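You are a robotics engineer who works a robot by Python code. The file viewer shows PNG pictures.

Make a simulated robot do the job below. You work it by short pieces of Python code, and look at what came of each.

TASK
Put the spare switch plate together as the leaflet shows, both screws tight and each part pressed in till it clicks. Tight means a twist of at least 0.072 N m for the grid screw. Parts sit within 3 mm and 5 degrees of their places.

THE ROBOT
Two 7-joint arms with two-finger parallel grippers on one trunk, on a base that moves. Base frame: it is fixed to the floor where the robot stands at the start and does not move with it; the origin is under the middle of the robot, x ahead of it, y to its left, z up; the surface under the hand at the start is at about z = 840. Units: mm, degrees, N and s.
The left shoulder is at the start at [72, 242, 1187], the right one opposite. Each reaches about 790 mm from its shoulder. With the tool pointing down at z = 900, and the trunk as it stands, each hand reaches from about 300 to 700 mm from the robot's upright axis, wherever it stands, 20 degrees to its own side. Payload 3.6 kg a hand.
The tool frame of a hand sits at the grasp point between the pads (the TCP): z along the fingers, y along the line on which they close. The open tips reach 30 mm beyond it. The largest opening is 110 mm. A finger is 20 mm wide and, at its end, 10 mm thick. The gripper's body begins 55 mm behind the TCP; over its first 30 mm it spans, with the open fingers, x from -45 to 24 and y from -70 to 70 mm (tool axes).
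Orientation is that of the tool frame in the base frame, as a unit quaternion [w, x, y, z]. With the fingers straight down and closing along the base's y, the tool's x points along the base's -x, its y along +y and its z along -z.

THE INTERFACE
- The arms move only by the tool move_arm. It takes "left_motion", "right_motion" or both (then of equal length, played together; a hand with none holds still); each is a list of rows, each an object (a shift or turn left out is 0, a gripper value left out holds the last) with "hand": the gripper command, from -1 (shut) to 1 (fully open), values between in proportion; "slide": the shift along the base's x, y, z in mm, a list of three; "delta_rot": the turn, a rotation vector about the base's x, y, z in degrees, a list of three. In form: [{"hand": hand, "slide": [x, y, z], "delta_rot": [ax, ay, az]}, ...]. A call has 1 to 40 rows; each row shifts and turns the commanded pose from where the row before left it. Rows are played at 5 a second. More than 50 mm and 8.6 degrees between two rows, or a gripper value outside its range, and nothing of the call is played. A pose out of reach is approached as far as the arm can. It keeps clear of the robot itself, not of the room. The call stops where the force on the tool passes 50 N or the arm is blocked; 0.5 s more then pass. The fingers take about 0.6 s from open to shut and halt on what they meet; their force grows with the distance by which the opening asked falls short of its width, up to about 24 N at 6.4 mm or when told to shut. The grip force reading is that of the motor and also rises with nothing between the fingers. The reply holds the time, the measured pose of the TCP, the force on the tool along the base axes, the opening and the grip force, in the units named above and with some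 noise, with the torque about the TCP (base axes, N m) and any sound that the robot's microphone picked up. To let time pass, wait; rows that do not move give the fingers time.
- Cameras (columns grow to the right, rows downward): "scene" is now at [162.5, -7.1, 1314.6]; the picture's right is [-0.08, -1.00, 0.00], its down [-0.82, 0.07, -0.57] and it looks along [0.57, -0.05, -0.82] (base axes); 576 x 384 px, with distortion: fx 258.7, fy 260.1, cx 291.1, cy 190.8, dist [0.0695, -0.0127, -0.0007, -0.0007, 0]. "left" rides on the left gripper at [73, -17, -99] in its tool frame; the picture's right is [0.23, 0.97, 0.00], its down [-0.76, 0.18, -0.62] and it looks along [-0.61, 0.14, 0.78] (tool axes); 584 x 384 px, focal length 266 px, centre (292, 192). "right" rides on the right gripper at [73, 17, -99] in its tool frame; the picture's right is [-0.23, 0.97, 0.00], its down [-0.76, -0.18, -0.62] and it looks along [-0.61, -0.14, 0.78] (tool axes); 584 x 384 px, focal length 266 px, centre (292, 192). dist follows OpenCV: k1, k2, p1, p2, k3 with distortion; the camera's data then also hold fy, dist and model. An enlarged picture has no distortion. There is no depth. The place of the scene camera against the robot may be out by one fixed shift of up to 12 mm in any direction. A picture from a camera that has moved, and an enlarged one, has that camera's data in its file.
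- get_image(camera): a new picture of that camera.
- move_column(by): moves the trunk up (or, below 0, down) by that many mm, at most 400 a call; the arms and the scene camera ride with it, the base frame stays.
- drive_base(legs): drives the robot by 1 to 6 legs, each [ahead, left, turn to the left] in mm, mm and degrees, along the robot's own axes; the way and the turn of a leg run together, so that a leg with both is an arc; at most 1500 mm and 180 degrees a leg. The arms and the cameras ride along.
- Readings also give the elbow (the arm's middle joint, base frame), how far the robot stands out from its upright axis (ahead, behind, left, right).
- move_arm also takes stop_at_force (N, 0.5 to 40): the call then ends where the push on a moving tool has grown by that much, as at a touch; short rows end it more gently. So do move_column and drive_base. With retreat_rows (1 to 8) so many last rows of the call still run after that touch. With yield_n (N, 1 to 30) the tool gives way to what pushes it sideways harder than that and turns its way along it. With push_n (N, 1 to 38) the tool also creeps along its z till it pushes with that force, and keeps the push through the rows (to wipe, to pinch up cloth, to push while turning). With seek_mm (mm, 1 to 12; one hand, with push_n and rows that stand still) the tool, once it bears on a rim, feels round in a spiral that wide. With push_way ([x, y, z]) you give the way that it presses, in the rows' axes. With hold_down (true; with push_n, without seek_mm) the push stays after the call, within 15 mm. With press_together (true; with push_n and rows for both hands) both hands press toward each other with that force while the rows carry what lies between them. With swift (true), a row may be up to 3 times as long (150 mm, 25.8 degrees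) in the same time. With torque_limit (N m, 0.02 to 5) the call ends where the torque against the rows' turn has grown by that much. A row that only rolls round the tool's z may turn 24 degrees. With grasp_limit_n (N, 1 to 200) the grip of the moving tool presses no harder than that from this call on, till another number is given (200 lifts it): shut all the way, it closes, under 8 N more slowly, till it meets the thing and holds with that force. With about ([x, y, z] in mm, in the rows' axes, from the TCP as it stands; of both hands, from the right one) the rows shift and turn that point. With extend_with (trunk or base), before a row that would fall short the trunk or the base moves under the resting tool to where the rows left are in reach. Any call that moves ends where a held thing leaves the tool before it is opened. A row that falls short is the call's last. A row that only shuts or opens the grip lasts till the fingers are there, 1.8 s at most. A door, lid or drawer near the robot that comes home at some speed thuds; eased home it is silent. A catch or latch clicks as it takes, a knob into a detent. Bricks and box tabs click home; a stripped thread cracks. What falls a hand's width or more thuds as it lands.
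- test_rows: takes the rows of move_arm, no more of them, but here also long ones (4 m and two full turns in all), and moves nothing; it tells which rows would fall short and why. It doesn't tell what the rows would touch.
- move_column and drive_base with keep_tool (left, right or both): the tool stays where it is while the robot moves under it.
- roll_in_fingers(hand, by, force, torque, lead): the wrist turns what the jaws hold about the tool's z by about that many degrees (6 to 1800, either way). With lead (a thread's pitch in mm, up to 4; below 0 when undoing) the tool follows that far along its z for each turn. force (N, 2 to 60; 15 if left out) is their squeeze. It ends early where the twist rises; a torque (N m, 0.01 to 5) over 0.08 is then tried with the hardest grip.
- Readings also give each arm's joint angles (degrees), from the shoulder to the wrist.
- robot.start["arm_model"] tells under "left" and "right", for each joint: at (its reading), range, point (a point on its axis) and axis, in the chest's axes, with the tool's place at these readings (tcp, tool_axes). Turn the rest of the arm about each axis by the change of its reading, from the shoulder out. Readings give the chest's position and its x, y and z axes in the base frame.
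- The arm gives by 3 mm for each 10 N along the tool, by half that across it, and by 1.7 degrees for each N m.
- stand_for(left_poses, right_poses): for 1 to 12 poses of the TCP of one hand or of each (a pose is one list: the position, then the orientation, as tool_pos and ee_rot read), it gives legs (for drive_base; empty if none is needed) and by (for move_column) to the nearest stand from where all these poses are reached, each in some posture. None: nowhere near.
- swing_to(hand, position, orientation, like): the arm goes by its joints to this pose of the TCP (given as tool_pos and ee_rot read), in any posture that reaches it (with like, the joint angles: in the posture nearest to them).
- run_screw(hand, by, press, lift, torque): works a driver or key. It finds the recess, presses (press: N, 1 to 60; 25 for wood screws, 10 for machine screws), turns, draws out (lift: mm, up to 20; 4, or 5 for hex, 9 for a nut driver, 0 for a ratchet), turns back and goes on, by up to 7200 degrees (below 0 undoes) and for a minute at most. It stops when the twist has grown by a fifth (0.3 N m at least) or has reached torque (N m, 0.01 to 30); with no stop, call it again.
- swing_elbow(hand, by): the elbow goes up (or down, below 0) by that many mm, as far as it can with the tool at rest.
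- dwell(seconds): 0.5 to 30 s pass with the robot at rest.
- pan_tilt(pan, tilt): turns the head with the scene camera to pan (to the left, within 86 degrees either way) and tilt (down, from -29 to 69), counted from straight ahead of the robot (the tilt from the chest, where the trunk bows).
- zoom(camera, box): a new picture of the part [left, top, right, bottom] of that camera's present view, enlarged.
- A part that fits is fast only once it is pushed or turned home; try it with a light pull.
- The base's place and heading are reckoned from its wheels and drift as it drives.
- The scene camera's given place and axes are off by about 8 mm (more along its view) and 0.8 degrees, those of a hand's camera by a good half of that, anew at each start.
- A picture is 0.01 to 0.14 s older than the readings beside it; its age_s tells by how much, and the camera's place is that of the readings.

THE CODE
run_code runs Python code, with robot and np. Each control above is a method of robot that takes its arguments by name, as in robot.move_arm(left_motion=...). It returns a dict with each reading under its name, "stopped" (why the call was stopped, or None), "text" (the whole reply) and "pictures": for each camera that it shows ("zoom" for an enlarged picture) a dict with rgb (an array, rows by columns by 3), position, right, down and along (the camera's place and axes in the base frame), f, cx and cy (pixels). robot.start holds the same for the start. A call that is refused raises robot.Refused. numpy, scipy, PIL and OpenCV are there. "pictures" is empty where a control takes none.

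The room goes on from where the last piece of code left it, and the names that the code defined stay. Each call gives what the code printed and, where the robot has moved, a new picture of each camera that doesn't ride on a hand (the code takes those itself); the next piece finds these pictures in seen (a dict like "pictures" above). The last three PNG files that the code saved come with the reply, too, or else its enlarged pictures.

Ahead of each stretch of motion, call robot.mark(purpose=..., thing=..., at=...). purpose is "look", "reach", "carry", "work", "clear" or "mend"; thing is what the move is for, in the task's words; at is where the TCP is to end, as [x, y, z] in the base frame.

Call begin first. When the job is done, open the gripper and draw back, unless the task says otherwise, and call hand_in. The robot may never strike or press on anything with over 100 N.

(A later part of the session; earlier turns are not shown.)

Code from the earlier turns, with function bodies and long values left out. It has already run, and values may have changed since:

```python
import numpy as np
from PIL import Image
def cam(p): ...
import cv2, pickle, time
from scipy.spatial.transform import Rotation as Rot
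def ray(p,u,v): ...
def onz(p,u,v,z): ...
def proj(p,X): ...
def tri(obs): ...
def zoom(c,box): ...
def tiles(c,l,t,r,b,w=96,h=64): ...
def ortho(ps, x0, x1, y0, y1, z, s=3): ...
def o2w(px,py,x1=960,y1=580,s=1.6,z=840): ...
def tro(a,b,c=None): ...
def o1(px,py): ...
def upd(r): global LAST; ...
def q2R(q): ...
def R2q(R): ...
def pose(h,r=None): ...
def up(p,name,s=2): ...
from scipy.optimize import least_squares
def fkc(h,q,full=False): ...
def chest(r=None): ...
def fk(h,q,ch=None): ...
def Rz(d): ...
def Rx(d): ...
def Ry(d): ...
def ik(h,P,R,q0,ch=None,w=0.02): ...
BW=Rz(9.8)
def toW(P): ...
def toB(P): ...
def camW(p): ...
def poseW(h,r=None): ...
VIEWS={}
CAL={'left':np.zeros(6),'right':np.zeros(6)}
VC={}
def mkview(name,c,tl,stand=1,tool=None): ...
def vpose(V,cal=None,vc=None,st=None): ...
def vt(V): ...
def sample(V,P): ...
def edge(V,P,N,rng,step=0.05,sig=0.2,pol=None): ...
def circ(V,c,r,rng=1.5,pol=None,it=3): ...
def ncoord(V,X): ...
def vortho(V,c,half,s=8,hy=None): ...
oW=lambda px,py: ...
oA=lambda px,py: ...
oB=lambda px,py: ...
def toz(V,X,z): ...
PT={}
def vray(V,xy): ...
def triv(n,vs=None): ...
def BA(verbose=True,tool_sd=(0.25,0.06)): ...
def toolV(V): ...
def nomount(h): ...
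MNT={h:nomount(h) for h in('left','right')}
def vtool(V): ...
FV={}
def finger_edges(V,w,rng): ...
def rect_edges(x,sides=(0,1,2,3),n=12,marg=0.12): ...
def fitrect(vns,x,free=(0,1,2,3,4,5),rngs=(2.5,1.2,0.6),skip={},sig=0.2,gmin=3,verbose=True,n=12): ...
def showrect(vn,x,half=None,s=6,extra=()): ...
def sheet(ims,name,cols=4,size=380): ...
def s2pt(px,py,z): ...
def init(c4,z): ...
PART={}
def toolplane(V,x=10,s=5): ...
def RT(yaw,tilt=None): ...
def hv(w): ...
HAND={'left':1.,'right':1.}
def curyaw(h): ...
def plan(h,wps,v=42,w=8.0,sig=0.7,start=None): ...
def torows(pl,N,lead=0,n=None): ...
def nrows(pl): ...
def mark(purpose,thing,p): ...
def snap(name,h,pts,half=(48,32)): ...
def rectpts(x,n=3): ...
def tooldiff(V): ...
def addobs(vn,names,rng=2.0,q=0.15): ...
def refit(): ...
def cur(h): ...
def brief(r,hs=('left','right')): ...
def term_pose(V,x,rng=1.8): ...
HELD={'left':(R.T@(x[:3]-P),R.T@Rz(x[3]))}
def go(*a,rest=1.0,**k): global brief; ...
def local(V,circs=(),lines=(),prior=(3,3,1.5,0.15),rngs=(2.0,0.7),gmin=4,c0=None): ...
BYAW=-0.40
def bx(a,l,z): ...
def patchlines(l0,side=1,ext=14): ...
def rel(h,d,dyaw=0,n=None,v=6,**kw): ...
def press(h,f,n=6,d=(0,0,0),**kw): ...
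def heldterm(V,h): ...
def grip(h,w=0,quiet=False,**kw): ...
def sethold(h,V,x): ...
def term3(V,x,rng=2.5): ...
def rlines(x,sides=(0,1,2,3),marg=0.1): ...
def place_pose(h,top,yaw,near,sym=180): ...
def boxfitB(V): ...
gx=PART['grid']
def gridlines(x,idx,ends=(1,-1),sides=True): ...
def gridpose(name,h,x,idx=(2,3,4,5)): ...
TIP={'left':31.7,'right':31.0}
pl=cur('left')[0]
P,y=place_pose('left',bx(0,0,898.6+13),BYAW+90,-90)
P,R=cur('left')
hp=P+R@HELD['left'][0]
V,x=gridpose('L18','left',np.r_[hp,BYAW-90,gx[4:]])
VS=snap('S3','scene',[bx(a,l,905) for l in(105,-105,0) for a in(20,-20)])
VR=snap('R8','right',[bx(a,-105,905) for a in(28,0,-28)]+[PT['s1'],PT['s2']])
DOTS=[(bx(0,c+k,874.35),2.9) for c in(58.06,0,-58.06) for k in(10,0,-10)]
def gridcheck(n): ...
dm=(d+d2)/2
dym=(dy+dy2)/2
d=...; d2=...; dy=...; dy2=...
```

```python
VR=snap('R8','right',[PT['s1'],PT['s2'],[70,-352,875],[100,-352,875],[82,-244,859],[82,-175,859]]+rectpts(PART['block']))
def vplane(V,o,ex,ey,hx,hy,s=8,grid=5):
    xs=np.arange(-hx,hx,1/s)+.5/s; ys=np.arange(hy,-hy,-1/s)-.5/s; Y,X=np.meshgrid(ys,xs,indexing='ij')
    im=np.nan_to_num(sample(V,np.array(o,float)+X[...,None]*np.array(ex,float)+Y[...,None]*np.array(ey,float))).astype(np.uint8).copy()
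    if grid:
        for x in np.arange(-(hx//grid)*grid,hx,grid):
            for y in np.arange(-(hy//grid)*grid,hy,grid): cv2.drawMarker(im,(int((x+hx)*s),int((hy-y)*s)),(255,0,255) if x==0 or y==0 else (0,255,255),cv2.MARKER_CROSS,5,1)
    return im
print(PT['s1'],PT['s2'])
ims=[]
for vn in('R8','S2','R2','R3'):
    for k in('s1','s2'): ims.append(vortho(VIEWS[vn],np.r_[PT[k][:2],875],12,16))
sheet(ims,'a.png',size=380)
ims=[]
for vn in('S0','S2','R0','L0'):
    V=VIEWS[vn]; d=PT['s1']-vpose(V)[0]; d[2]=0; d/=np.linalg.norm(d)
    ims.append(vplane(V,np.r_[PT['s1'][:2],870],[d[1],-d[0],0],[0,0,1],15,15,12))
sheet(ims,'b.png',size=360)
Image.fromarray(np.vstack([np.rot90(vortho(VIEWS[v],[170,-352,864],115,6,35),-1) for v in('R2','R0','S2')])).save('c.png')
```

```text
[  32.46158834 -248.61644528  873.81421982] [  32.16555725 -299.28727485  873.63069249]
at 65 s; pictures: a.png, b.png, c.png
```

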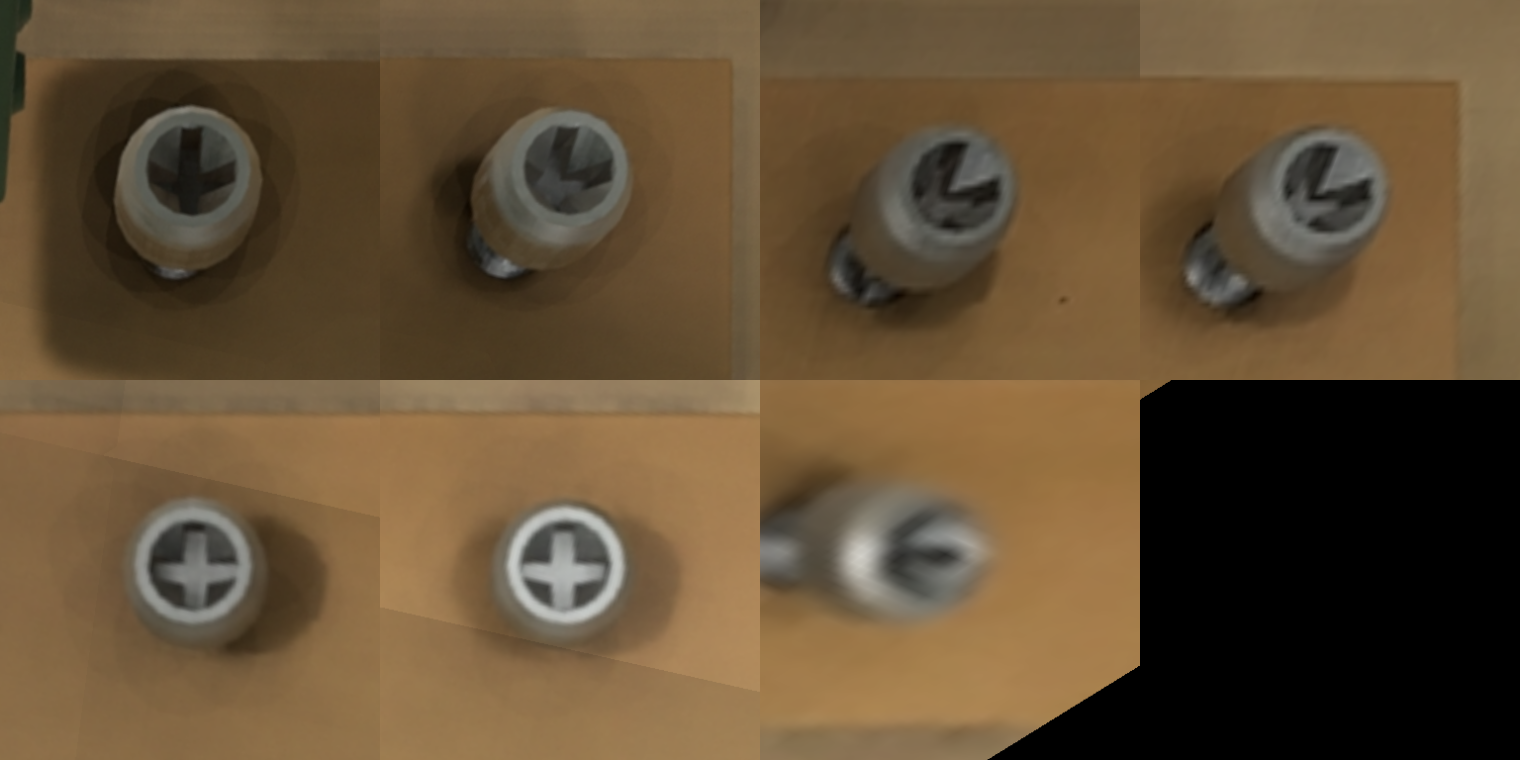

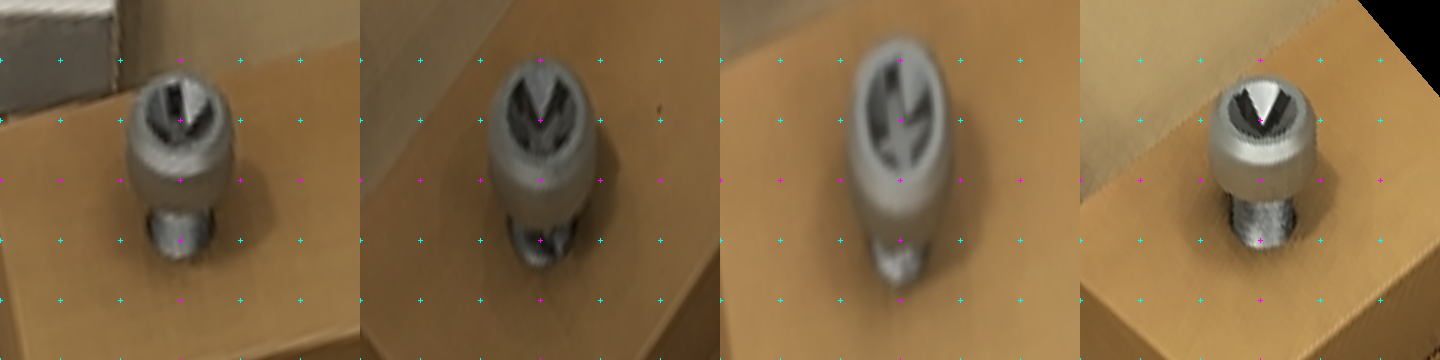

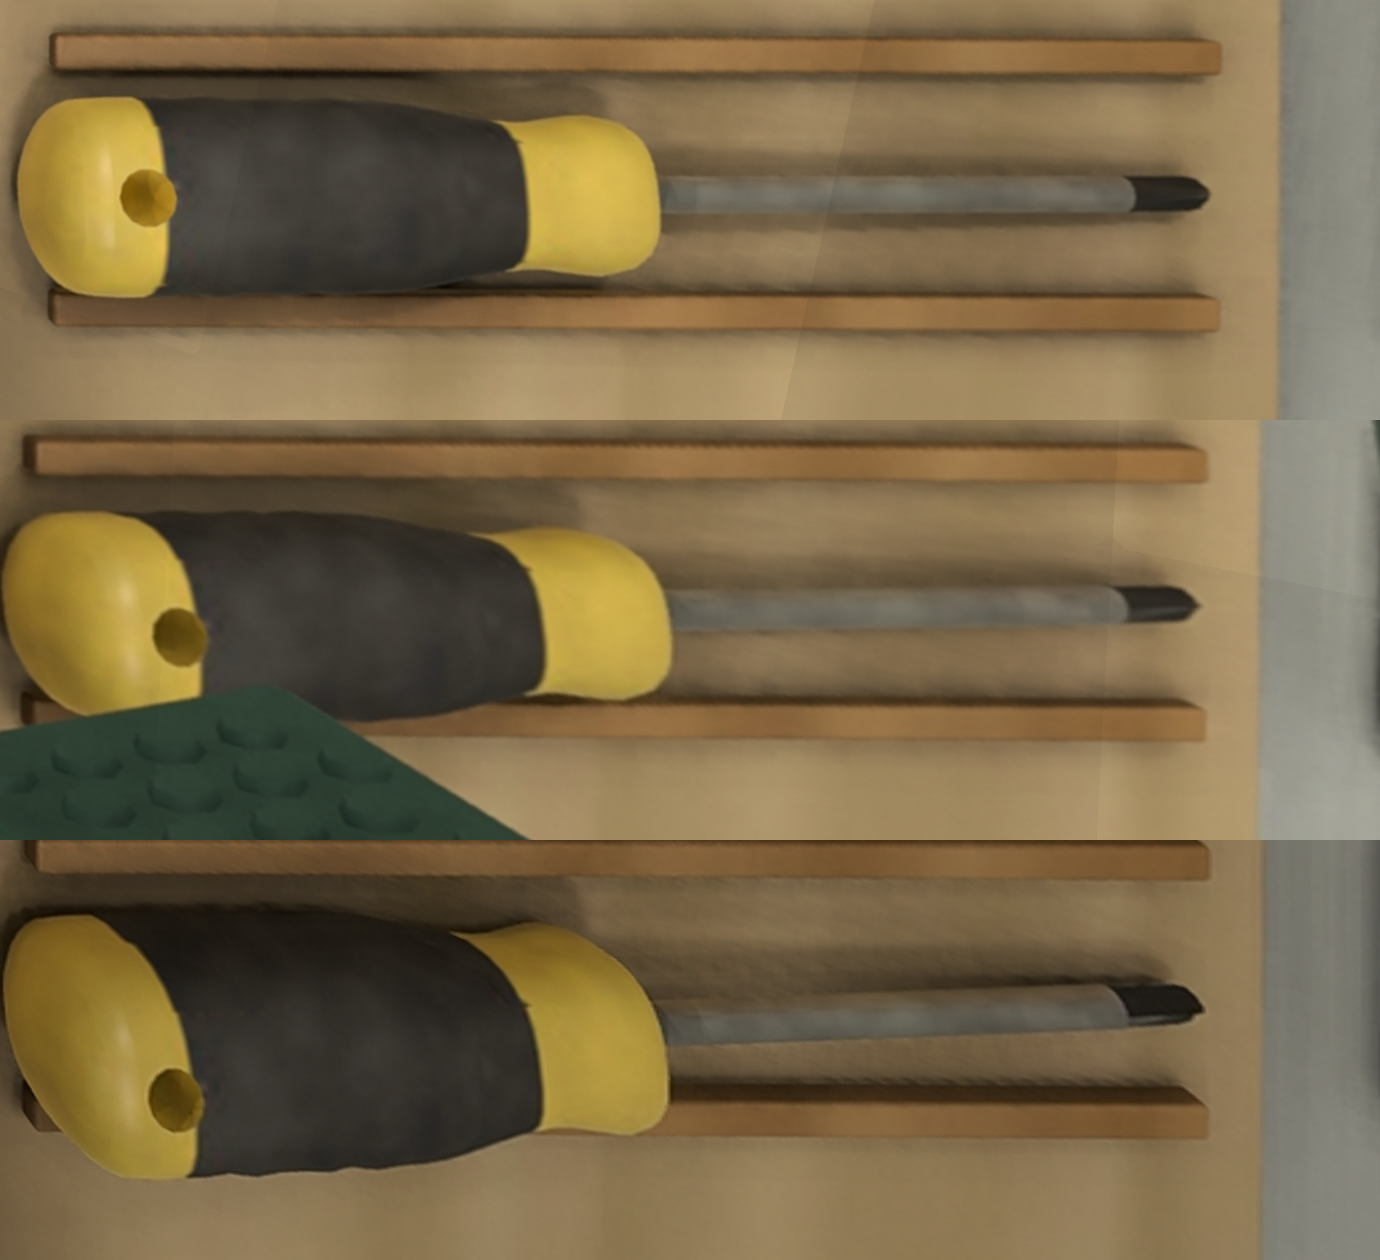

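```python
for h in FV:
    V=FV[h]; keep=CAL[h].copy()
    for rng in(2.5,1.0,0.6):
        E=finger_edges(V,110,rng); mp,mR=MNT[h]
        def f(x):
            c=mp+mR@x[:3]; Rc=mR@Rot.from_rotvec(np.radians(CAL[h][3:])).as_matrix(); o=[]
            for nm,s,X,N,xy,_ in E:
                d=Rc@np.r_[xy,1]; ax={'tip':[1,0,0],'side':[0,0,1],'end':[0,1,0]}[nm]; n=np.cross(d,ax); n/=np.linalg.norm(n); n*=np.sign(n@N)
                o.append(n@(c-X)+0.4)
            return np.array(o)
        s=least_squares(f,CAL[h][:3],loss='cauchy',f_scale=0.1); CAL[h][:3]=s.x
    print(h,'fingers say',(mR@s.x).round(2),'in use',(mR@keep[:3]).round(2),{(nm,sg):round(float(np.median([r for r,e in zip(s.fun,E) if e[0]==nm and e[1]==sg])),2) for nm in('tip','side','end') for sg in(-1,1)}); CAL[h]=keep
VR=VIEWS['R8']
Tb,shb=local(VR,[],rlines(PART['block'],(1,2))+rlines(PART['w1'])[:4],prior=(3,3,1,.2),c0=[32,-270,0])
for k in('s1','s2'):
    obs=[]
    for vn in('S2','R2','S0','L0','R0','R8'):
        if (vn,k)==('L0','s2'): continue
        c=circ(VIEWS[vn],np.r_[PT[k][:2]+([.6,0] if vn=='R8' else 0),875.3],2.85,rng=0.9)
        if c: obs.append((vn,ncoord(VIEWS[vn],c[0]))); print(k,vn,c[0].round(2),np.round(c[1:],2))
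    A=np.zeros((3,3));b_=np.zeros(3)
    for vn,xy in obs:
        if vn=='R8': continue
        o,d=vray(VIEWS[vn],xy); Mx=np.eye(3)-np.outer(d,d);A+=Mx;b_+=Mx@o
    PT[k]=np.linalg.solve(A,b_); print(k,PT[k].round(2))
```

```text
left fingers say [ 3.46  0.36 -3.94] in use [ 3.27  0.24 -3.64] {('tip', -1): -0.0, ('tip', 1): 0.04, ('side', -1): -0.09, ('side', 1): -0.05, ('end', -1): 0.03, ('end', 1): -0.07}
numpy/_core/fromnumeric.py:3860: RuntimeWarning: Mean of empty slice.
  return _methods._mean(a, axis=axis, dtype=dtype,
numpy/_core/_methods.py:144: RuntimeWarning: invalid value encountered in scalar divide
  ret = ret.dtype.type(ret / rcount)
right fingers say [-1.08  0.   -3.13] in use [ 0.45  0.21 -3.98] {('tip', -1): 0.04, ('tip', 1): -0.01, ('side', -1): -0.09, ('side', 1): 0.0, ('end', -1): -0.03, ('end', 1): nan}
  local shift [0.94 0.07 0.67 0.28] {'l0': -0.05, 'l1': -0.01, 'l2': 0.1, 'l3': -0.03, 'l4': 0.1, 'l5': -0.0}
s1 S2 [  32.5  -248.86  875.3 ] [2.87 0.05 0.13]
s1 R2 [  32.69 -248.84  875.3 ] [2.84 0.04 0.05]
s1 S0 [  32.75 -248.67  875.3 ] [2.83 0.05 0.35]
s1 L0 [  32.74 -249.23  875.3 ] [2.89 0.06 0.35]
s1 R0 [  32.6  -248.66  875.3 ] [2.8  0.05 0.23]
s1 R8 [  33.58 -248.7   875.3 ] [2.86 0.05 0.08]
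s1 [  32.47 -248.74  875.59]
s2 S2 [  32.13 -298.98  875.3 ] [2.86 0.05 0.51]
s2 R2 [  32.39 -298.99  875.3 ] [2.85 0.02 0.74]
s2 S0 [  32.33 -298.79  875.3 ] [2.84 0.08 0.48]
s2 R0 [  32.2  -298.73  875.3 ] [2.8  0.05 0.14]
s2 R8 [  33.33 -299.11  875.3 ] [2.85 0.05 0.17]
s2 [  32.27 -298.88  875.29]
at 65 s; pictures: none, as the robot has not moved
```

```python
BOLT={'left':[(110.5,240),(205,253.5),(401.5,281.5),(471,291)],'right':[(98.5,286.5),(171,276),(377.5,247),(477.5,232.5)]}
BO={}; ims=[]
for h in BOLT:
    BO[h]=[]
    for u,v in BOLT[h]:
        z=zoom(h,[u-48,v-32,u+48,v+32]); im=z['rgb'].astype(float); g=cv2.GaussianBlur(im[...,1]-im[...,0]*1.0,(0,0),1.5)/(cv2.GaussianBlur(im[...,1],(0,0),1.5)+3)
        bg=np.median(g[100:284,150:434]); m=(g<bg*0.55).astype(np.uint8); m=cv2.morphologyEx(m,cv2.MORPH_OPEN,np.ones((3,3)))
        n,lab=cv2.connectedComponents(m); ids=[i for i in np.unique(lab[172:212,272:312]) if i]; mm=np.isin(lab,ids).astype(np.uint8)
        hull=cv2.convexHull(cv2.findNonZero(mm)); Mo=cv2.moments(hull); c=np.array([Mo['m10'],Mo['m01']])/Mo['m00']+.5
        BO[h].append(((c[0]-z['cx'])/z['f'],(c[1]-z['cy'])/z['f'])); o=z['rgb'].copy(); cv2.polylines(o,[hull],True,(255,0,255),1); ims.append(np.clip(o[72:312,172:412].astype(int)*2,0,255).astype(np.uint8))
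sheet(ims,'a.png',size=240)
def camtool(h,e):
    mp,mR=MNT[h]; return mp+mR@e[:3],mR@Rot.from_rotvec(np.radians(e[3:])).as_matrix()
def f(x):
    P=np.array([[x[0],y,x[1]] for y in(-x[2],-x[3],x[3],x[2])]); o=[]
    for h,e in(('left',np.r_[CAL['left'][:3]+x[10:13],CAL['left'][3:]+x[13:16]]),('right',x[4:10])):
        c,R=camtool(h,e); d=(P-c)@R; o.append(((d[:,:2]/d[:,2:]-np.array(BO[h]))*d[:,2:]).ravel()/0.03)
    return np.r_[np.concatenate(o),(x[7:10]-CAL['right'][3:])/0.08,x[10:13]/0.05,x[13:16]/0.07]
s=least_squares(f,np.r_[24,-60,50,25,CAL['right'],np.zeros(6)]); print(s.x.round(2),s.fun.round(1))
print('right in tool axes',(MNT['right'][1]@s.x[4:7]).round(2)); RB=s.x[4:10].copy()
```

```text
[ 2.256e+01 -6.321e+01  4.583e+01  2.515e+01  3.300e-01  2.430e+00
 -1.610e+00 -4.000e-02  8.000e-02 -2.600e-01  0.000e+00  0.000e+00
  0.000e+00 -0.000e+00  2.000e-02 -0.000e+00] [ 0.1  0.  -0.2 -0.  -0.1  0.1  0.1 -0.1  0.1  0.2 -0.1  0.2 -0.1 -0.2
  0.1 -0.2 -0.2 -0.1 -1.2  0.   0.   0.  -0.   0.2 -0.1]
right in tool axes [-0.94  0.12 -2.78]
at 65 s; pictures: a.png
```

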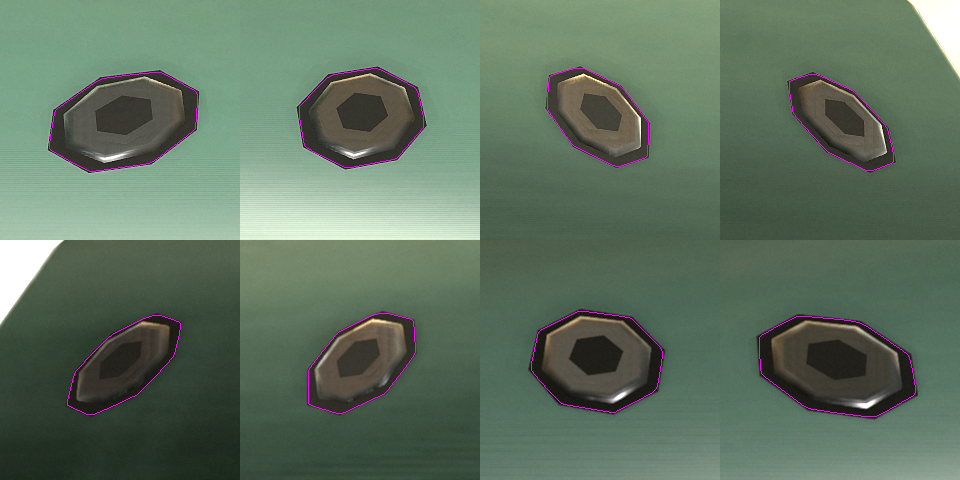

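```python
for vn,V in VIEWS.items():
    if V['cam']=='right' and vn in('R0','R2'): VC[vn]=VC[vn]+CAL['right']-RB
CAL['right']=RB.copy(); TIP['right']=31.7
def screwfit(name,k):
    V=snap(name,'right',[PT['s1'],PT['s2'],[82,-244,859],[82,-175,859]]+rectpts(PART['block']))
    T,sh=local(V,[(PT[j],2.85) for j in k],rlines(PART['block'],(0,1,2))+rlines(PART['w1']),prior=(3,3,1.5,.3),c0=[32,-270,0],rngs=(2.5,1,.6))
    return V,T
PT['s1'][2]=PT['s2'][2]=875.45
V,T=screwfit('R9',['s1','s2']); ps=circ(V,T(PT['s1']),2.85,rng=.6)[0]; print(ps.round(2),cur('right')[0].round(2))
mark('clear','grid',[-6,2,975])
grip('left',97,quiet=True)
a=PART['swA']; pl=cur('left')[0]
mark('reach','grid screw',ps+[0,0,27.3])
go(left=[dict(p=[pl[0],pl[1],975],v=22),dict(p=[a[0]-5,a[1]-12,978],yaw=a[3]-90,w=60),dict(p=[a[0],a[1],940],v=22)],
   right=[dict(p=ps+[0,0,27.3],w=18,yaw=0,v=10)],lead={'right':10})
V=snap('R10','right',[ps,PT['s2']]+rectpts(PART['block'])+[[82,-175,859]])
T,sh=local(V,[(PT[j],2.85) for j in('s1','s2')],rlines(PART['block'],(1,2))+rlines(PART['w1']),prior=(3,3,1.5,.3),c0=[32,-270,0],rngs=(2.5,1,.6))
c=circ(V,T(PT['s1']),2.85,rng=.6); P,R=vtool(V); print(c,(R.T@(c[0]-P)).round(2))
up(V['tiles'][1],'a.png')
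```

```text
local shift [ 2.15 -0.05 -0.46  0.25] {'c0a': 0.05, 'c0l': 0.01, 'c1a': -0.12, 'c1l': -0.0, 'l0': 0.25, 'l1': -0.36, 'l2': 0.09, 'l3': 0.08, 'l4': -0.09, 'l5': 0.05, 'l6': -0.0}
[  34.57 -248.78  874.99] [  32.36 -248.88  925.49]
t=66.2 stopped=None
 left P=[ -4.96   1.82 927.26] d=[-0.5 -1.1 -0.1] yaw=-90.23 lean=[-0.09 -0.15] w=97.0 grip=0.1 F=[-0.   0.8  0.1] T=[ 0.01 -0.01  0.  ] q=[105, 11, -110, 111, 114, -83, 32]
  left_mean force: [-0.35, 0.08, -0.25] | right_mean force: [0.04, -0.05, -0.04] | left joints allow a turn about the tool's z of: [220.0, -190.0]
t=70.3 stopped=None
 left P=[151.85 394.22 936.14] d=[1.  0.1 0.4] yaw=-3.05 lean=[-0.15  0.13] w=59.7 grip=0.1 F=[-0.   0.1  0.3] T=[ 0.   -0.02 -0.01] q=[112, 55, -122, 84, 124, -83, 46]
 right P=[  34.1  -248.39  901.77] d=[0.7 0.5 2.2] yaw=-0.14 lean=[-0.12  0.25] w=18.1 grip=0.1 F=[-0.3 -0.2  0.8] T=[ 0.01 -0.01  0.02] q=[106, 55, -119, 120, -120, 81, -137]
  left joints allow a turn about the tool's z of: [230.0, -130.0] | right joints allow a turn about the tool's z of: [340.0, -40.0]
  local shift [ 2.01 -0.37 -1.09  0.36] {'c0a': -0.09, 'c0l': 0.05, 'c1a': -0.38, 'c1l': -0.02, 'l0': -0.23, 'l1': 0.02, 'l2': 0.05, 'l3': -0.07, 'l4': 0.08, 'l5': -0.07}
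(array([  34.25645682, -249.06600617,  874.3637199 ]), np.float64(2.844172526992276), 0.04214263120574089, 0.10025414061126756) [-0.22 -0.79 27.4 ]
at 70 s; pictures: scene, a.png
```

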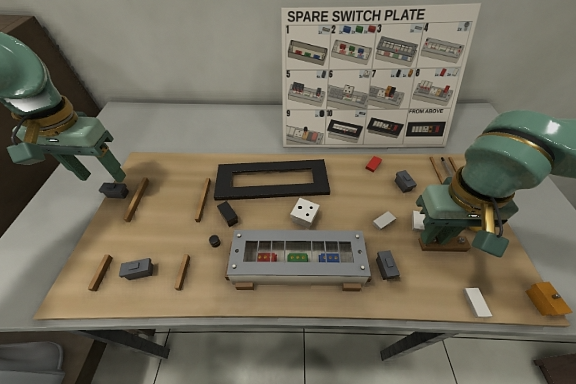

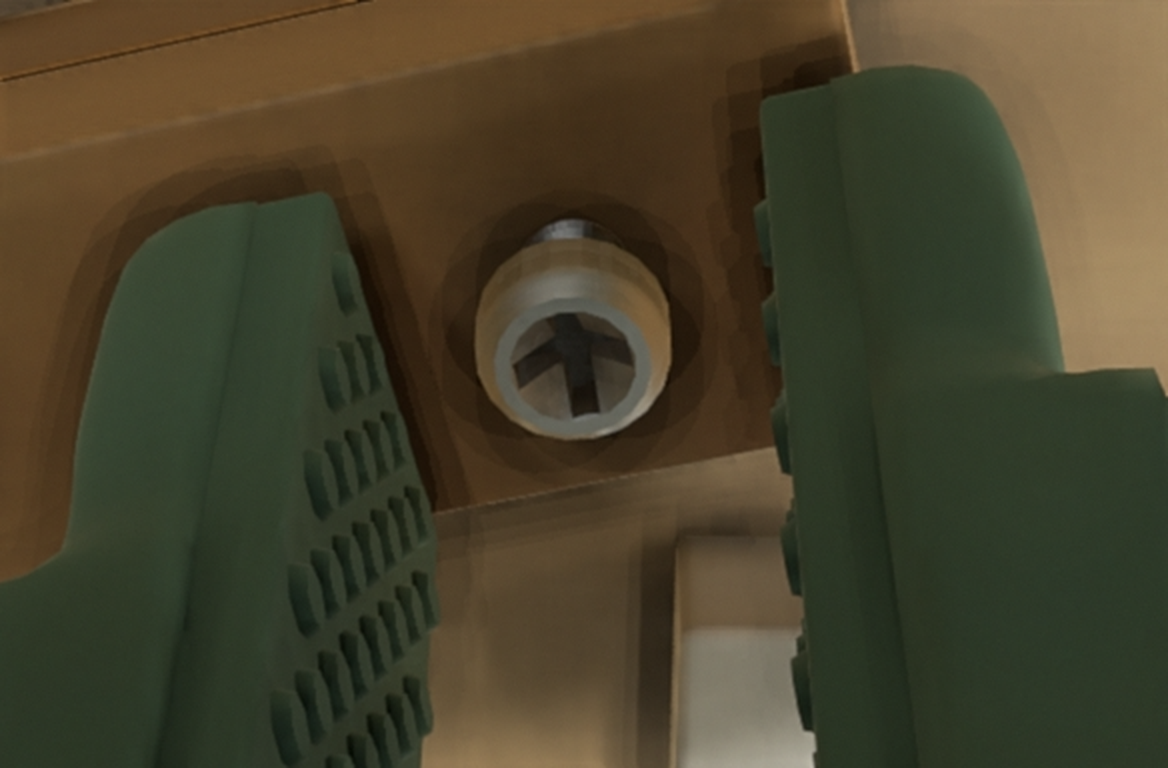

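```python
r=upd(robot.move_arm(right_motion=[{'slide':(BW.T@np.array([0.2,-0.75,0])).tolist()},{},{'hand':-1}])); HAND['right']=-1; time.sleep(.8); brief(r,['right'])
def headin(name,h='right',z=27.4,pts=(),rng=1.0):
    P,R=cur(h); X=P+R@np.array([0,0,z]); V=snap(name,h,[X]+list(pts)); c=circ(V,X,2.85,rng=rng); P,R=vtool(V); q=R.T@(c[0]-P); print('  head in tool',q.round(2),np.round(c[1:],2)); return V,c[0],q
V,X,q=headin('R11',pts=[PT['s2']]+rectpts(PART['block'])+[[82,-175,859]])
T,sh=local(V,[(PT[j],2.85) for j in('s2',)],rlines(PART['block'],(1,2))+rlines(PART['w1']),prior=(3,3,1.5,.3),c0=[32,-270,0],rngs=(2.5,1,.6)); print(T(PT['s1']).round(2),X.round(2))
up(V['tiles'][1],'a.png',1)
```

```text
t=71.3 stopped=None
 right P=[  34.22 -249.    902.61] d=[1.4 0.  1.4] yaw=-0.21 lean=[-0.09  0.24] w=8.2 grip=24.0 F=[ 0.3 -0.   0.3] T=[ 0.02  0.01 -0.02] q=[106, 55, -119, 120, -120, 81, -137]
  left_mean force: [0.09, 0.05, 0.02] | right_mean force: [0.05, -0.2, 0.25] | right joints allow a turn about the tool's z of: [340.0, -40.0]
  head in tool [-0.16 -0.41 27.4 ] [3.33 0.12 0.51]
  local shift [ 2.15 -0.05 -0.57  0.35] {'l0': -0.06, 'l1': 0.01, 'l2': 0.07, 'l3': -0.05, 'l4': 0.08, 'l5': -0.05}
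[  34.49 -248.79  874.88] [  34.33 -249.29  875.21]
at 71 s; pictures: scene, a.png
```

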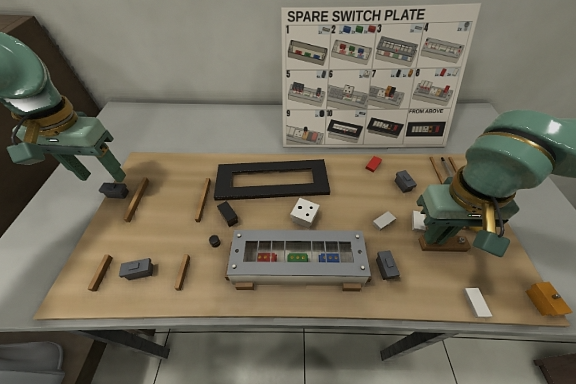

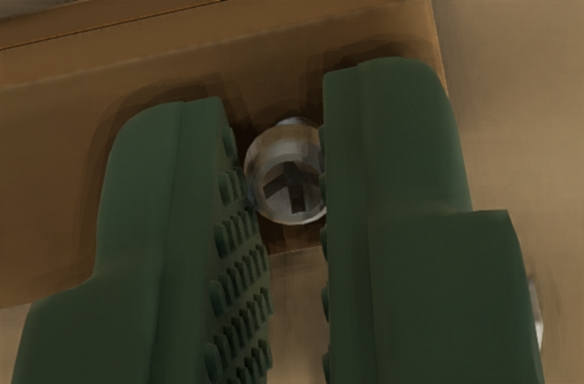

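```python
pr=cur('right')[0]; H=bx(0,-105.1,898.6)
mark('carry','grid screw',H+[0,0,38])
go(right=[dict(p=[pr[0],pr[1],918],v=8),dict(p=[pr[0],pr[1],955],v=22),dict(p=[H[0]+1.5,H[1]-8,972],yaw=-0.4),dict(p=[H[0]+1.5,H[1],951],v=12)])
GX=np.r_[bx(0,0,898.6),BYAW+90,232.3,82]
P,R=cur('right')
V=snap('R12','right',[P+R@np.array([0,0,33]),H,bx(0,-81,898.6),bx(-20,-70,898.6),bx(-20,-45,898.6),bx(15,-60,898.6),bx(-41,-110,898.6)])
up(V['full'],'a.png',1); up(V['tiles'][1],'b.png')
VS=snap('S22','scene',[P-[0,0,40],bx(0,105,898.6)])
up(VS['tiles'][1],'c.png')
```

```text
t=74.2 stopped=None
 right P=[  -3.78 -104.38  950.83] d=[-0.9  1.7  1.8] yaw=-0.25 lean=[ 0.31 -0.09] w=8.2 grip=24.3 F=[-0.2 -0.5 -0.9] T=[ 0.02 -0.02  0.  ] q=[107, 32, -109, 125, -118, 88, -113]
  right joints allow a turn about the tool's z of: [320.0, -60.0]
at 74 s; pictures: scene, a.png, b.png, c.png
```

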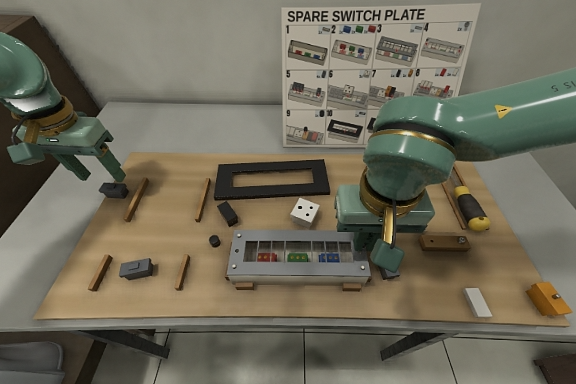

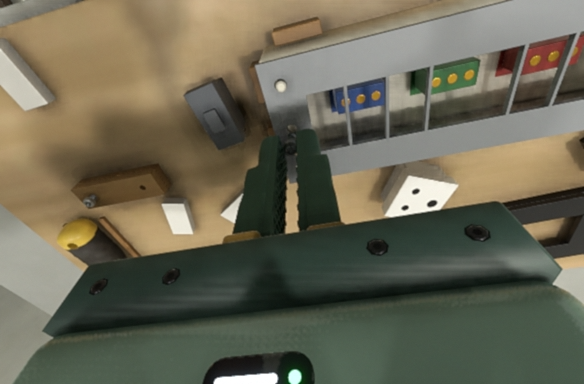

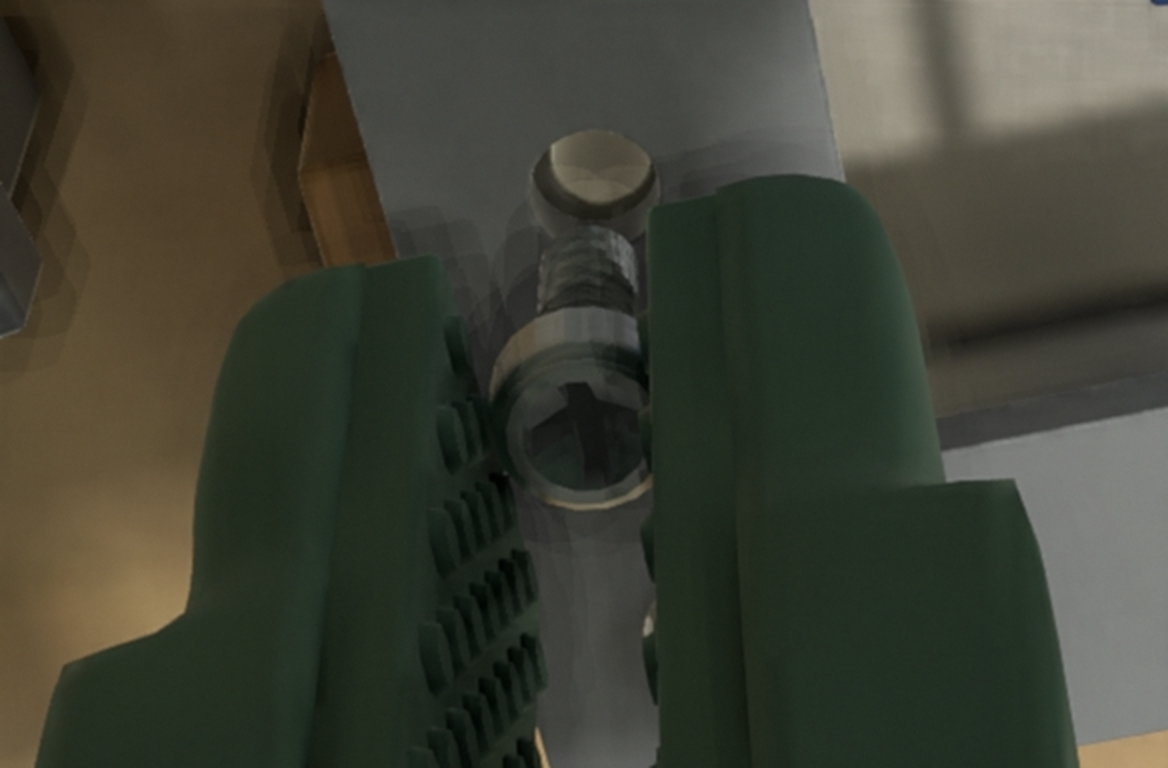

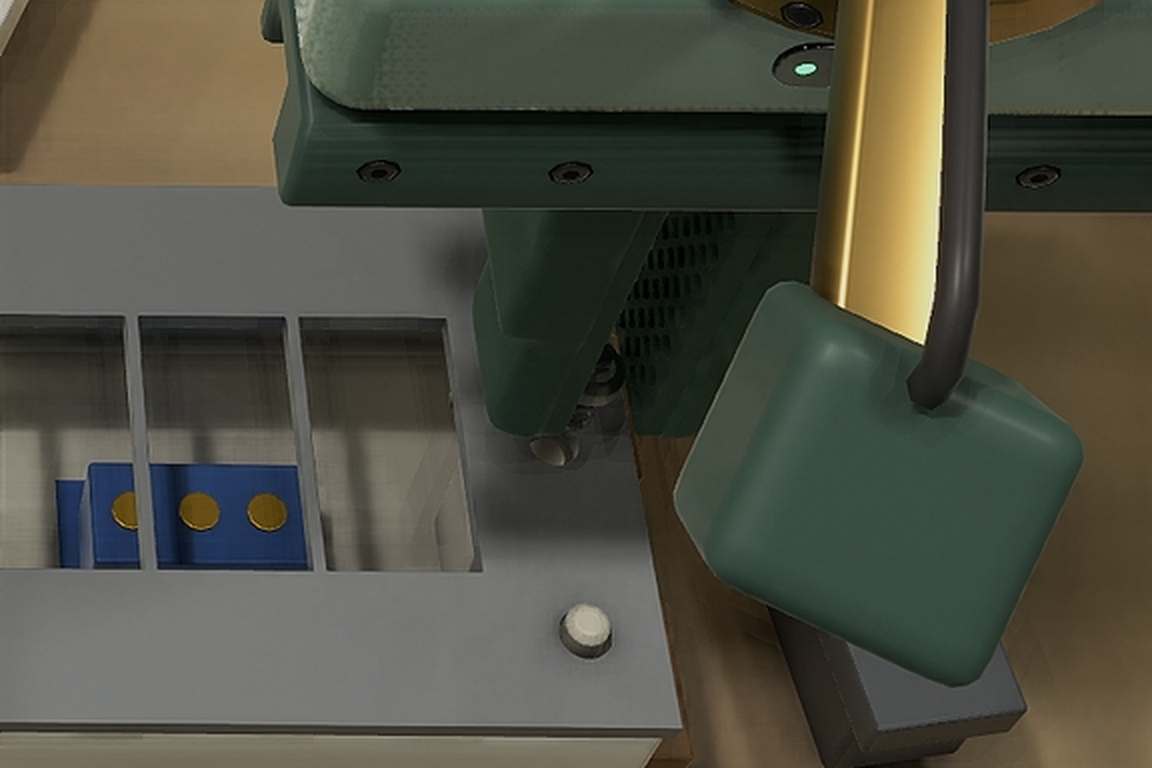

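```python
def drawc(p,im,C,r,col,ax=None,k=2):
    th=np.linspace(0,2*np.pi,25); ax=np.eye(3) if ax is None else ax
    uv=proj(p,np.array(C)+r*(np.cos(th)[:,None]*ax[:,0]+np.sin(th)[:,None]*ax[:,1]))*k
    for q in uv: cv2.circle(im,tuple(np.int32(q-.5)),2,col,-1)
def screwview(V,q,T,l,name='a.png',L=12):
    p=vt(V)[1]; P,R=vtool(V); im=cv2.resize(np.clip(p['rgb']*1.8,0,255).astype(np.uint8),None,fx=2,fy=2,interpolation=cv2.INTER_CUBIC)
    for dz,r,col in((0,2.85,(255,0,255)),(0.9,4.5,(0,255,255)),(3.9,4.5,(0,255,255)),(3.9+L,2.5,(255,255,0))): drawc(p,im,P+R@(np.array(q)+[0,0,dz]),r,col,R)
    drawc(p,im,T(bx(0,l,898.6)),3.5,(0,255,0)); drawc(p,im,T(bx(0,l,894.6)),2.75,(255,0,0))
    Image.fromarray(im[60:700,260:920]).save(name)
def boxlocal(name,h,extra=(),circs=(),lines=(),prior=(3,3,2,.5)):
    V=snap(name,h,list(extra)+[d[0] for d in DOTS]); T,sh=local(V,DOTS+list(circs),lines,prior=prior,rngs=(2.5,1,.6)); return V,T,sh
P,R=cur('right')
V,T,sh=boxlocal('R13','right',[P+R@np.array([0,0,35]),bx(0,-81,898.6),bx(-20,-70,898.6),bx(-20,-45,898.6),bx(15,-60,898.6)])
Tg,shg=local(V,[],gridlines(GX,[4,5,6]),prior=(3,3,3,.5))
print('boss',T(bx(0,-105.1,894.6)).round(2),'grid hole',Tg(bx(0,-105.1,898.6)).round(2),'tool',P.round(2))
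screwview(V,[0,0,27.5],T,-105.1)
```

```text
local shift [ 2.36 -0.58 -0.47  0.24] {'c1a': -0.02, 'c1l': 0.01, 'c2a': 0.07, 'c2l': -0.03, 'c3a': -0.04, 'c3l': 0.01, 'c4a': -0.02, 'c4l': 0.0, 'c5a': -0.03, 'c5l': 0.03, 'c6a': 0.03, 'c6l': -0.02, 'c7a': 0.01, 'c7l': -0.01}
  local shift [ 2.44  0.77 -0.66  0.26] {'l0': 0.04, 'l1': 0.51, 'l2': -0.03, 'l3': -0.12, 'l4': -0.03, 'l5': -0.15, 'l6': 0.01, 'l7': 0.01, 'l8': -0.03, 'l9': 0.17, 'l10': -0.0, 'l11': 0.02}
boss [  -3.88 -103.74  894.13] grid hole [  -3.75 -102.39  897.94] tool [  -3.78 -104.38  950.83]
at 74 s; pictures: a.png
```

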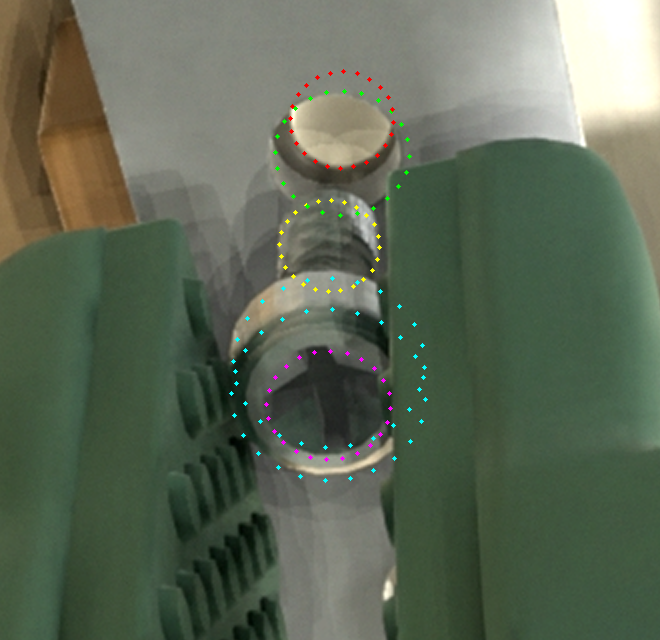

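```python
tip=P+R@np.array([0.15,0,43.8]); d=T(bx(0,-105.1,894.6))-tip; print(d.round(2))
rows=[{'slide':(BW.T@np.array([d[0],d[1],-2.5])).tolist()},{'slide':[0,0,-4]},{'slide':[0,0,-3.5]},{'slide':[0,0,d[2]+10+1.2]}]
r=upd(robot.move_arm(right_motion=rows)); time.sleep(1); brief(r,['right'])
def screwcheck(name,l,q=(0,0,27.5),out='a.png'):
    P,R=cur('right'); V,T,sh=boxlocal(name,'right',[P+R@np.array([0,0,35])])
    e=R.T@(T(bx(0,l,898.6))-P); print('  hole (grid top) in tool',e.round(2),'boss',(R.T@(T(bx(0,l,894.6))-P)).round(2)); screwview(V,q,T,l,out); return V,T,e
V,T,e=screwcheck('R14',-105.1)
```

```text
[ -0.19   0.71 -12.89]
t=75.2 stopped=None
 right P=[  -4.93 -101.56  938.73] d=[-1.6 -1.   2.4] yaw=-0.19 lean=[ 0.15 -0.11] w=8.2 grip=24.6 F=[-0.5  1.   0.6] T=[-0.01  0.03 -0.03] q=[105, 31, -110, 124, -120, 88, -112]
  right joints allow a turn about the tool's z of: [320.0, -60.0]
  local shift [ 2.02  0.79 -1.29  0.27] {'c1a': -0.04, 'c1l': 0.01, 'c2a': 0.06, 'c2l': -0.02, 'c3a': -0.04, 'c3l': 0.01, 'c4a': -0.01, 'c4l': -0.0, 'c6a': 0.04, 'c6l': 0.01, 'c7a': 0.02, 'c7l': 0.02, 'c8a': -0.04, 'c8l': -0.03}
  hole (grid top) in tool [-0.66 -0.73 41.42] boss [-0.65 -0.72 45.42]
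at 75 s; pictures: scene, a.png
```

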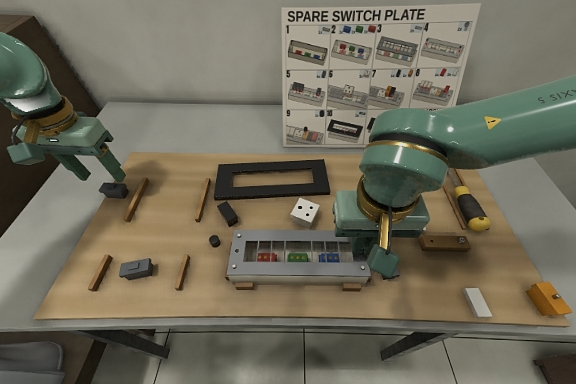

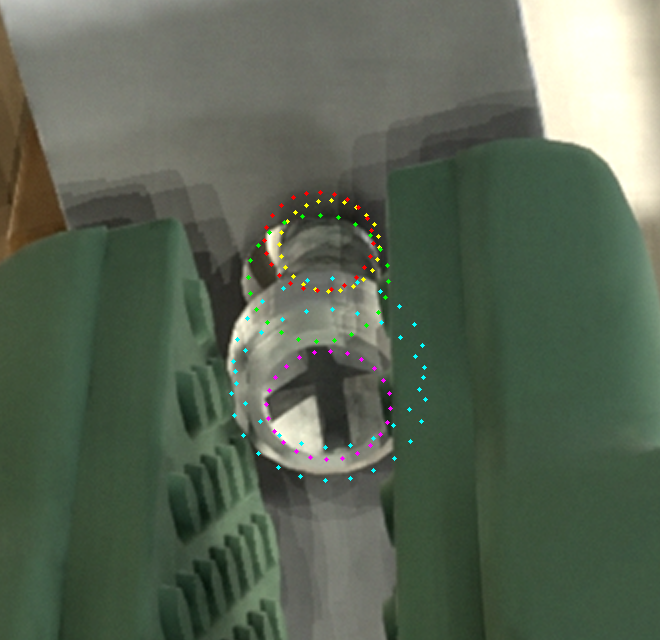

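```python
rel('right',[0.7,-0.7,-0.3])
V,T,e=screwcheck('R15',-105.1)
if np.abs(e[:2]-[0.1,0]).max()<0.5:
    mark('work','grid screw',cur('right')[0]-[0,0,2])
    press('right',3,n=5)
    V,T,e=screwcheck('R16',-105.1)
```

```text
t=75.7 stopped=None
 right P=[  -4.25 -104.11  939.2 ] d=[0.9 1.4 1. ] yaw=-0.16 lean=[ 0.21 -0.09] w=8.2 grip=24.3 F=[-0.9  0.   0.1] T=[ 0.03  0.01 -0.02] q=[105, 31, -110, 124, -120, 87, -112]
  right joints allow a turn about the tool's z of: [320.0, -60.0]
  local shift [ 1.17 -0.77 -0.25  0.33] {'c1a': -0.03, 'c1l': 0.01, 'c2a': 0.07, 'c2l': -0.02, 'c3a': -0.04, 'c3l': 0.01, 'c4a': -0.03, 'c4l': 0.0, 'c6a': 0.03, 'c6l': -0.01, 'c7a': -0.0, 'c7l': 0.0}
  hole (grid top) in tool [ 0.8   0.25 40.84] boss [ 0.82  0.26 44.84]
at 76 s; pictures: scene, a.png
```

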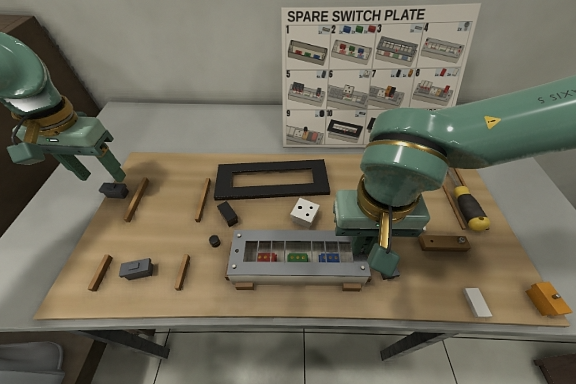

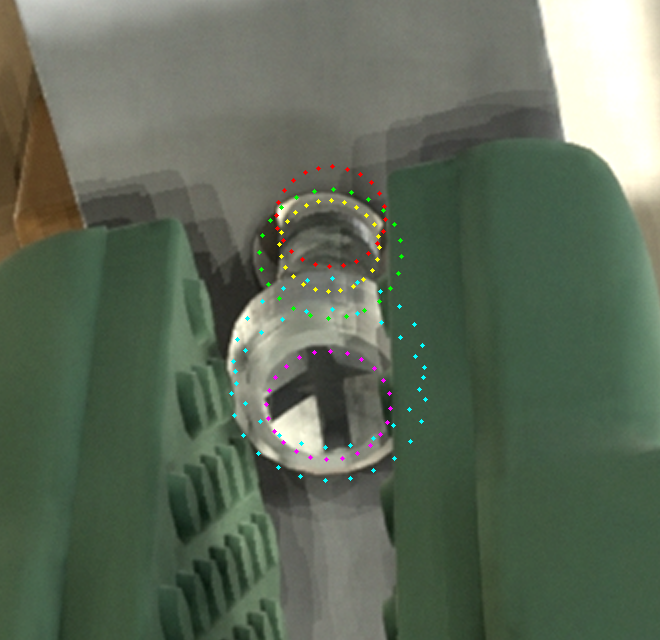

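```python
mark('work','grid screw',cur('right')[0]-[0,0,2])
press('right',3,n=6,d=[-0.45,0.15,0])
V,T,e=screwcheck('R16',-105.1)
```

```text
t=77.3 stopped=None
 right P=[  -5.56 -103.03  933.14] d=[1.4 1.1 1.9] yaw=-0.16 lean=[ 0.33 -0.07] w=8.2 grip=23.4 F=[ 1.4 -1.6  2.3] T=[-0.   -0.05 -0.04] q=[105, 31, -110, 124, -121, 87, -112]
  left_mean force: [-0.2, 0.06, 0.13] | right_mean force: [0.33, -0.4, 0.04] | right joints allow a turn about the tool's z of: [320.0, -70.0]
  local shift [ 0.36  0.05 -0.87  0.26] {'c1a': -0.02, 'c1l': 0.02, 'c2a': 0.06, 'c2l': -0.02, 'c3a': -0.05, 'c3l': 0.0, 'c4a': -0.02, 'c4l': -0.01, 'c6a': 0.03, 'c6l': -0.0, 'c7a': 0.0, 'c7l': 0.01}
  hole (grid top) in tool [ 0.48 -0.04 35.41] boss [ 5.000e-01 -3.000e-02  3.941e+01]
at 77 s; pictures: scene, a.png
```

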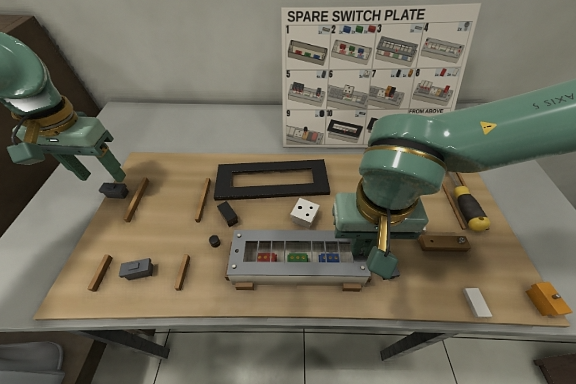

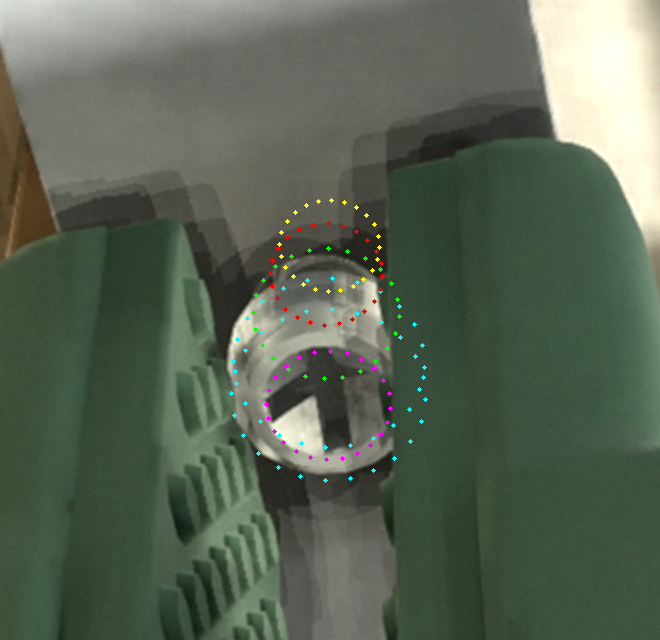

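```python
r=upd(robot.roll_in_fingers(hand='right',by=720,force=15,torque=0.1,lead=0.7)); HAND['right']=hv(r['right_width']); time.sleep(1); brief(r,['right'])
V=snap('R17','right',[cur('right')[0]-[0,0,33]]+[d[0] for d in DOTS]); up(V['full'],'a.png',1); up(V['tiles'][1],'b.png')
```

```text
t=112.1 stopped=None
 right P=[  -5.45 -103.88  930.78] d=[0.  0.7 2.5] yaw=179.34 lean=[0.02 0.05] w=16.1 grip=0.1 F=[ 0.1  0.5 -0.6] T=[ 0.02  0.01 -0.01] q=[88, 34, -92, 124, -136, 107, 57]
  left_mean force: [0.06, 0.12, -0.39] | right_mean force: [0.3, -0.09, -0.27] | fingers rolled: 720.0 | strokes: 5
at 112 s; pictures: scene, a.png, b.png
```

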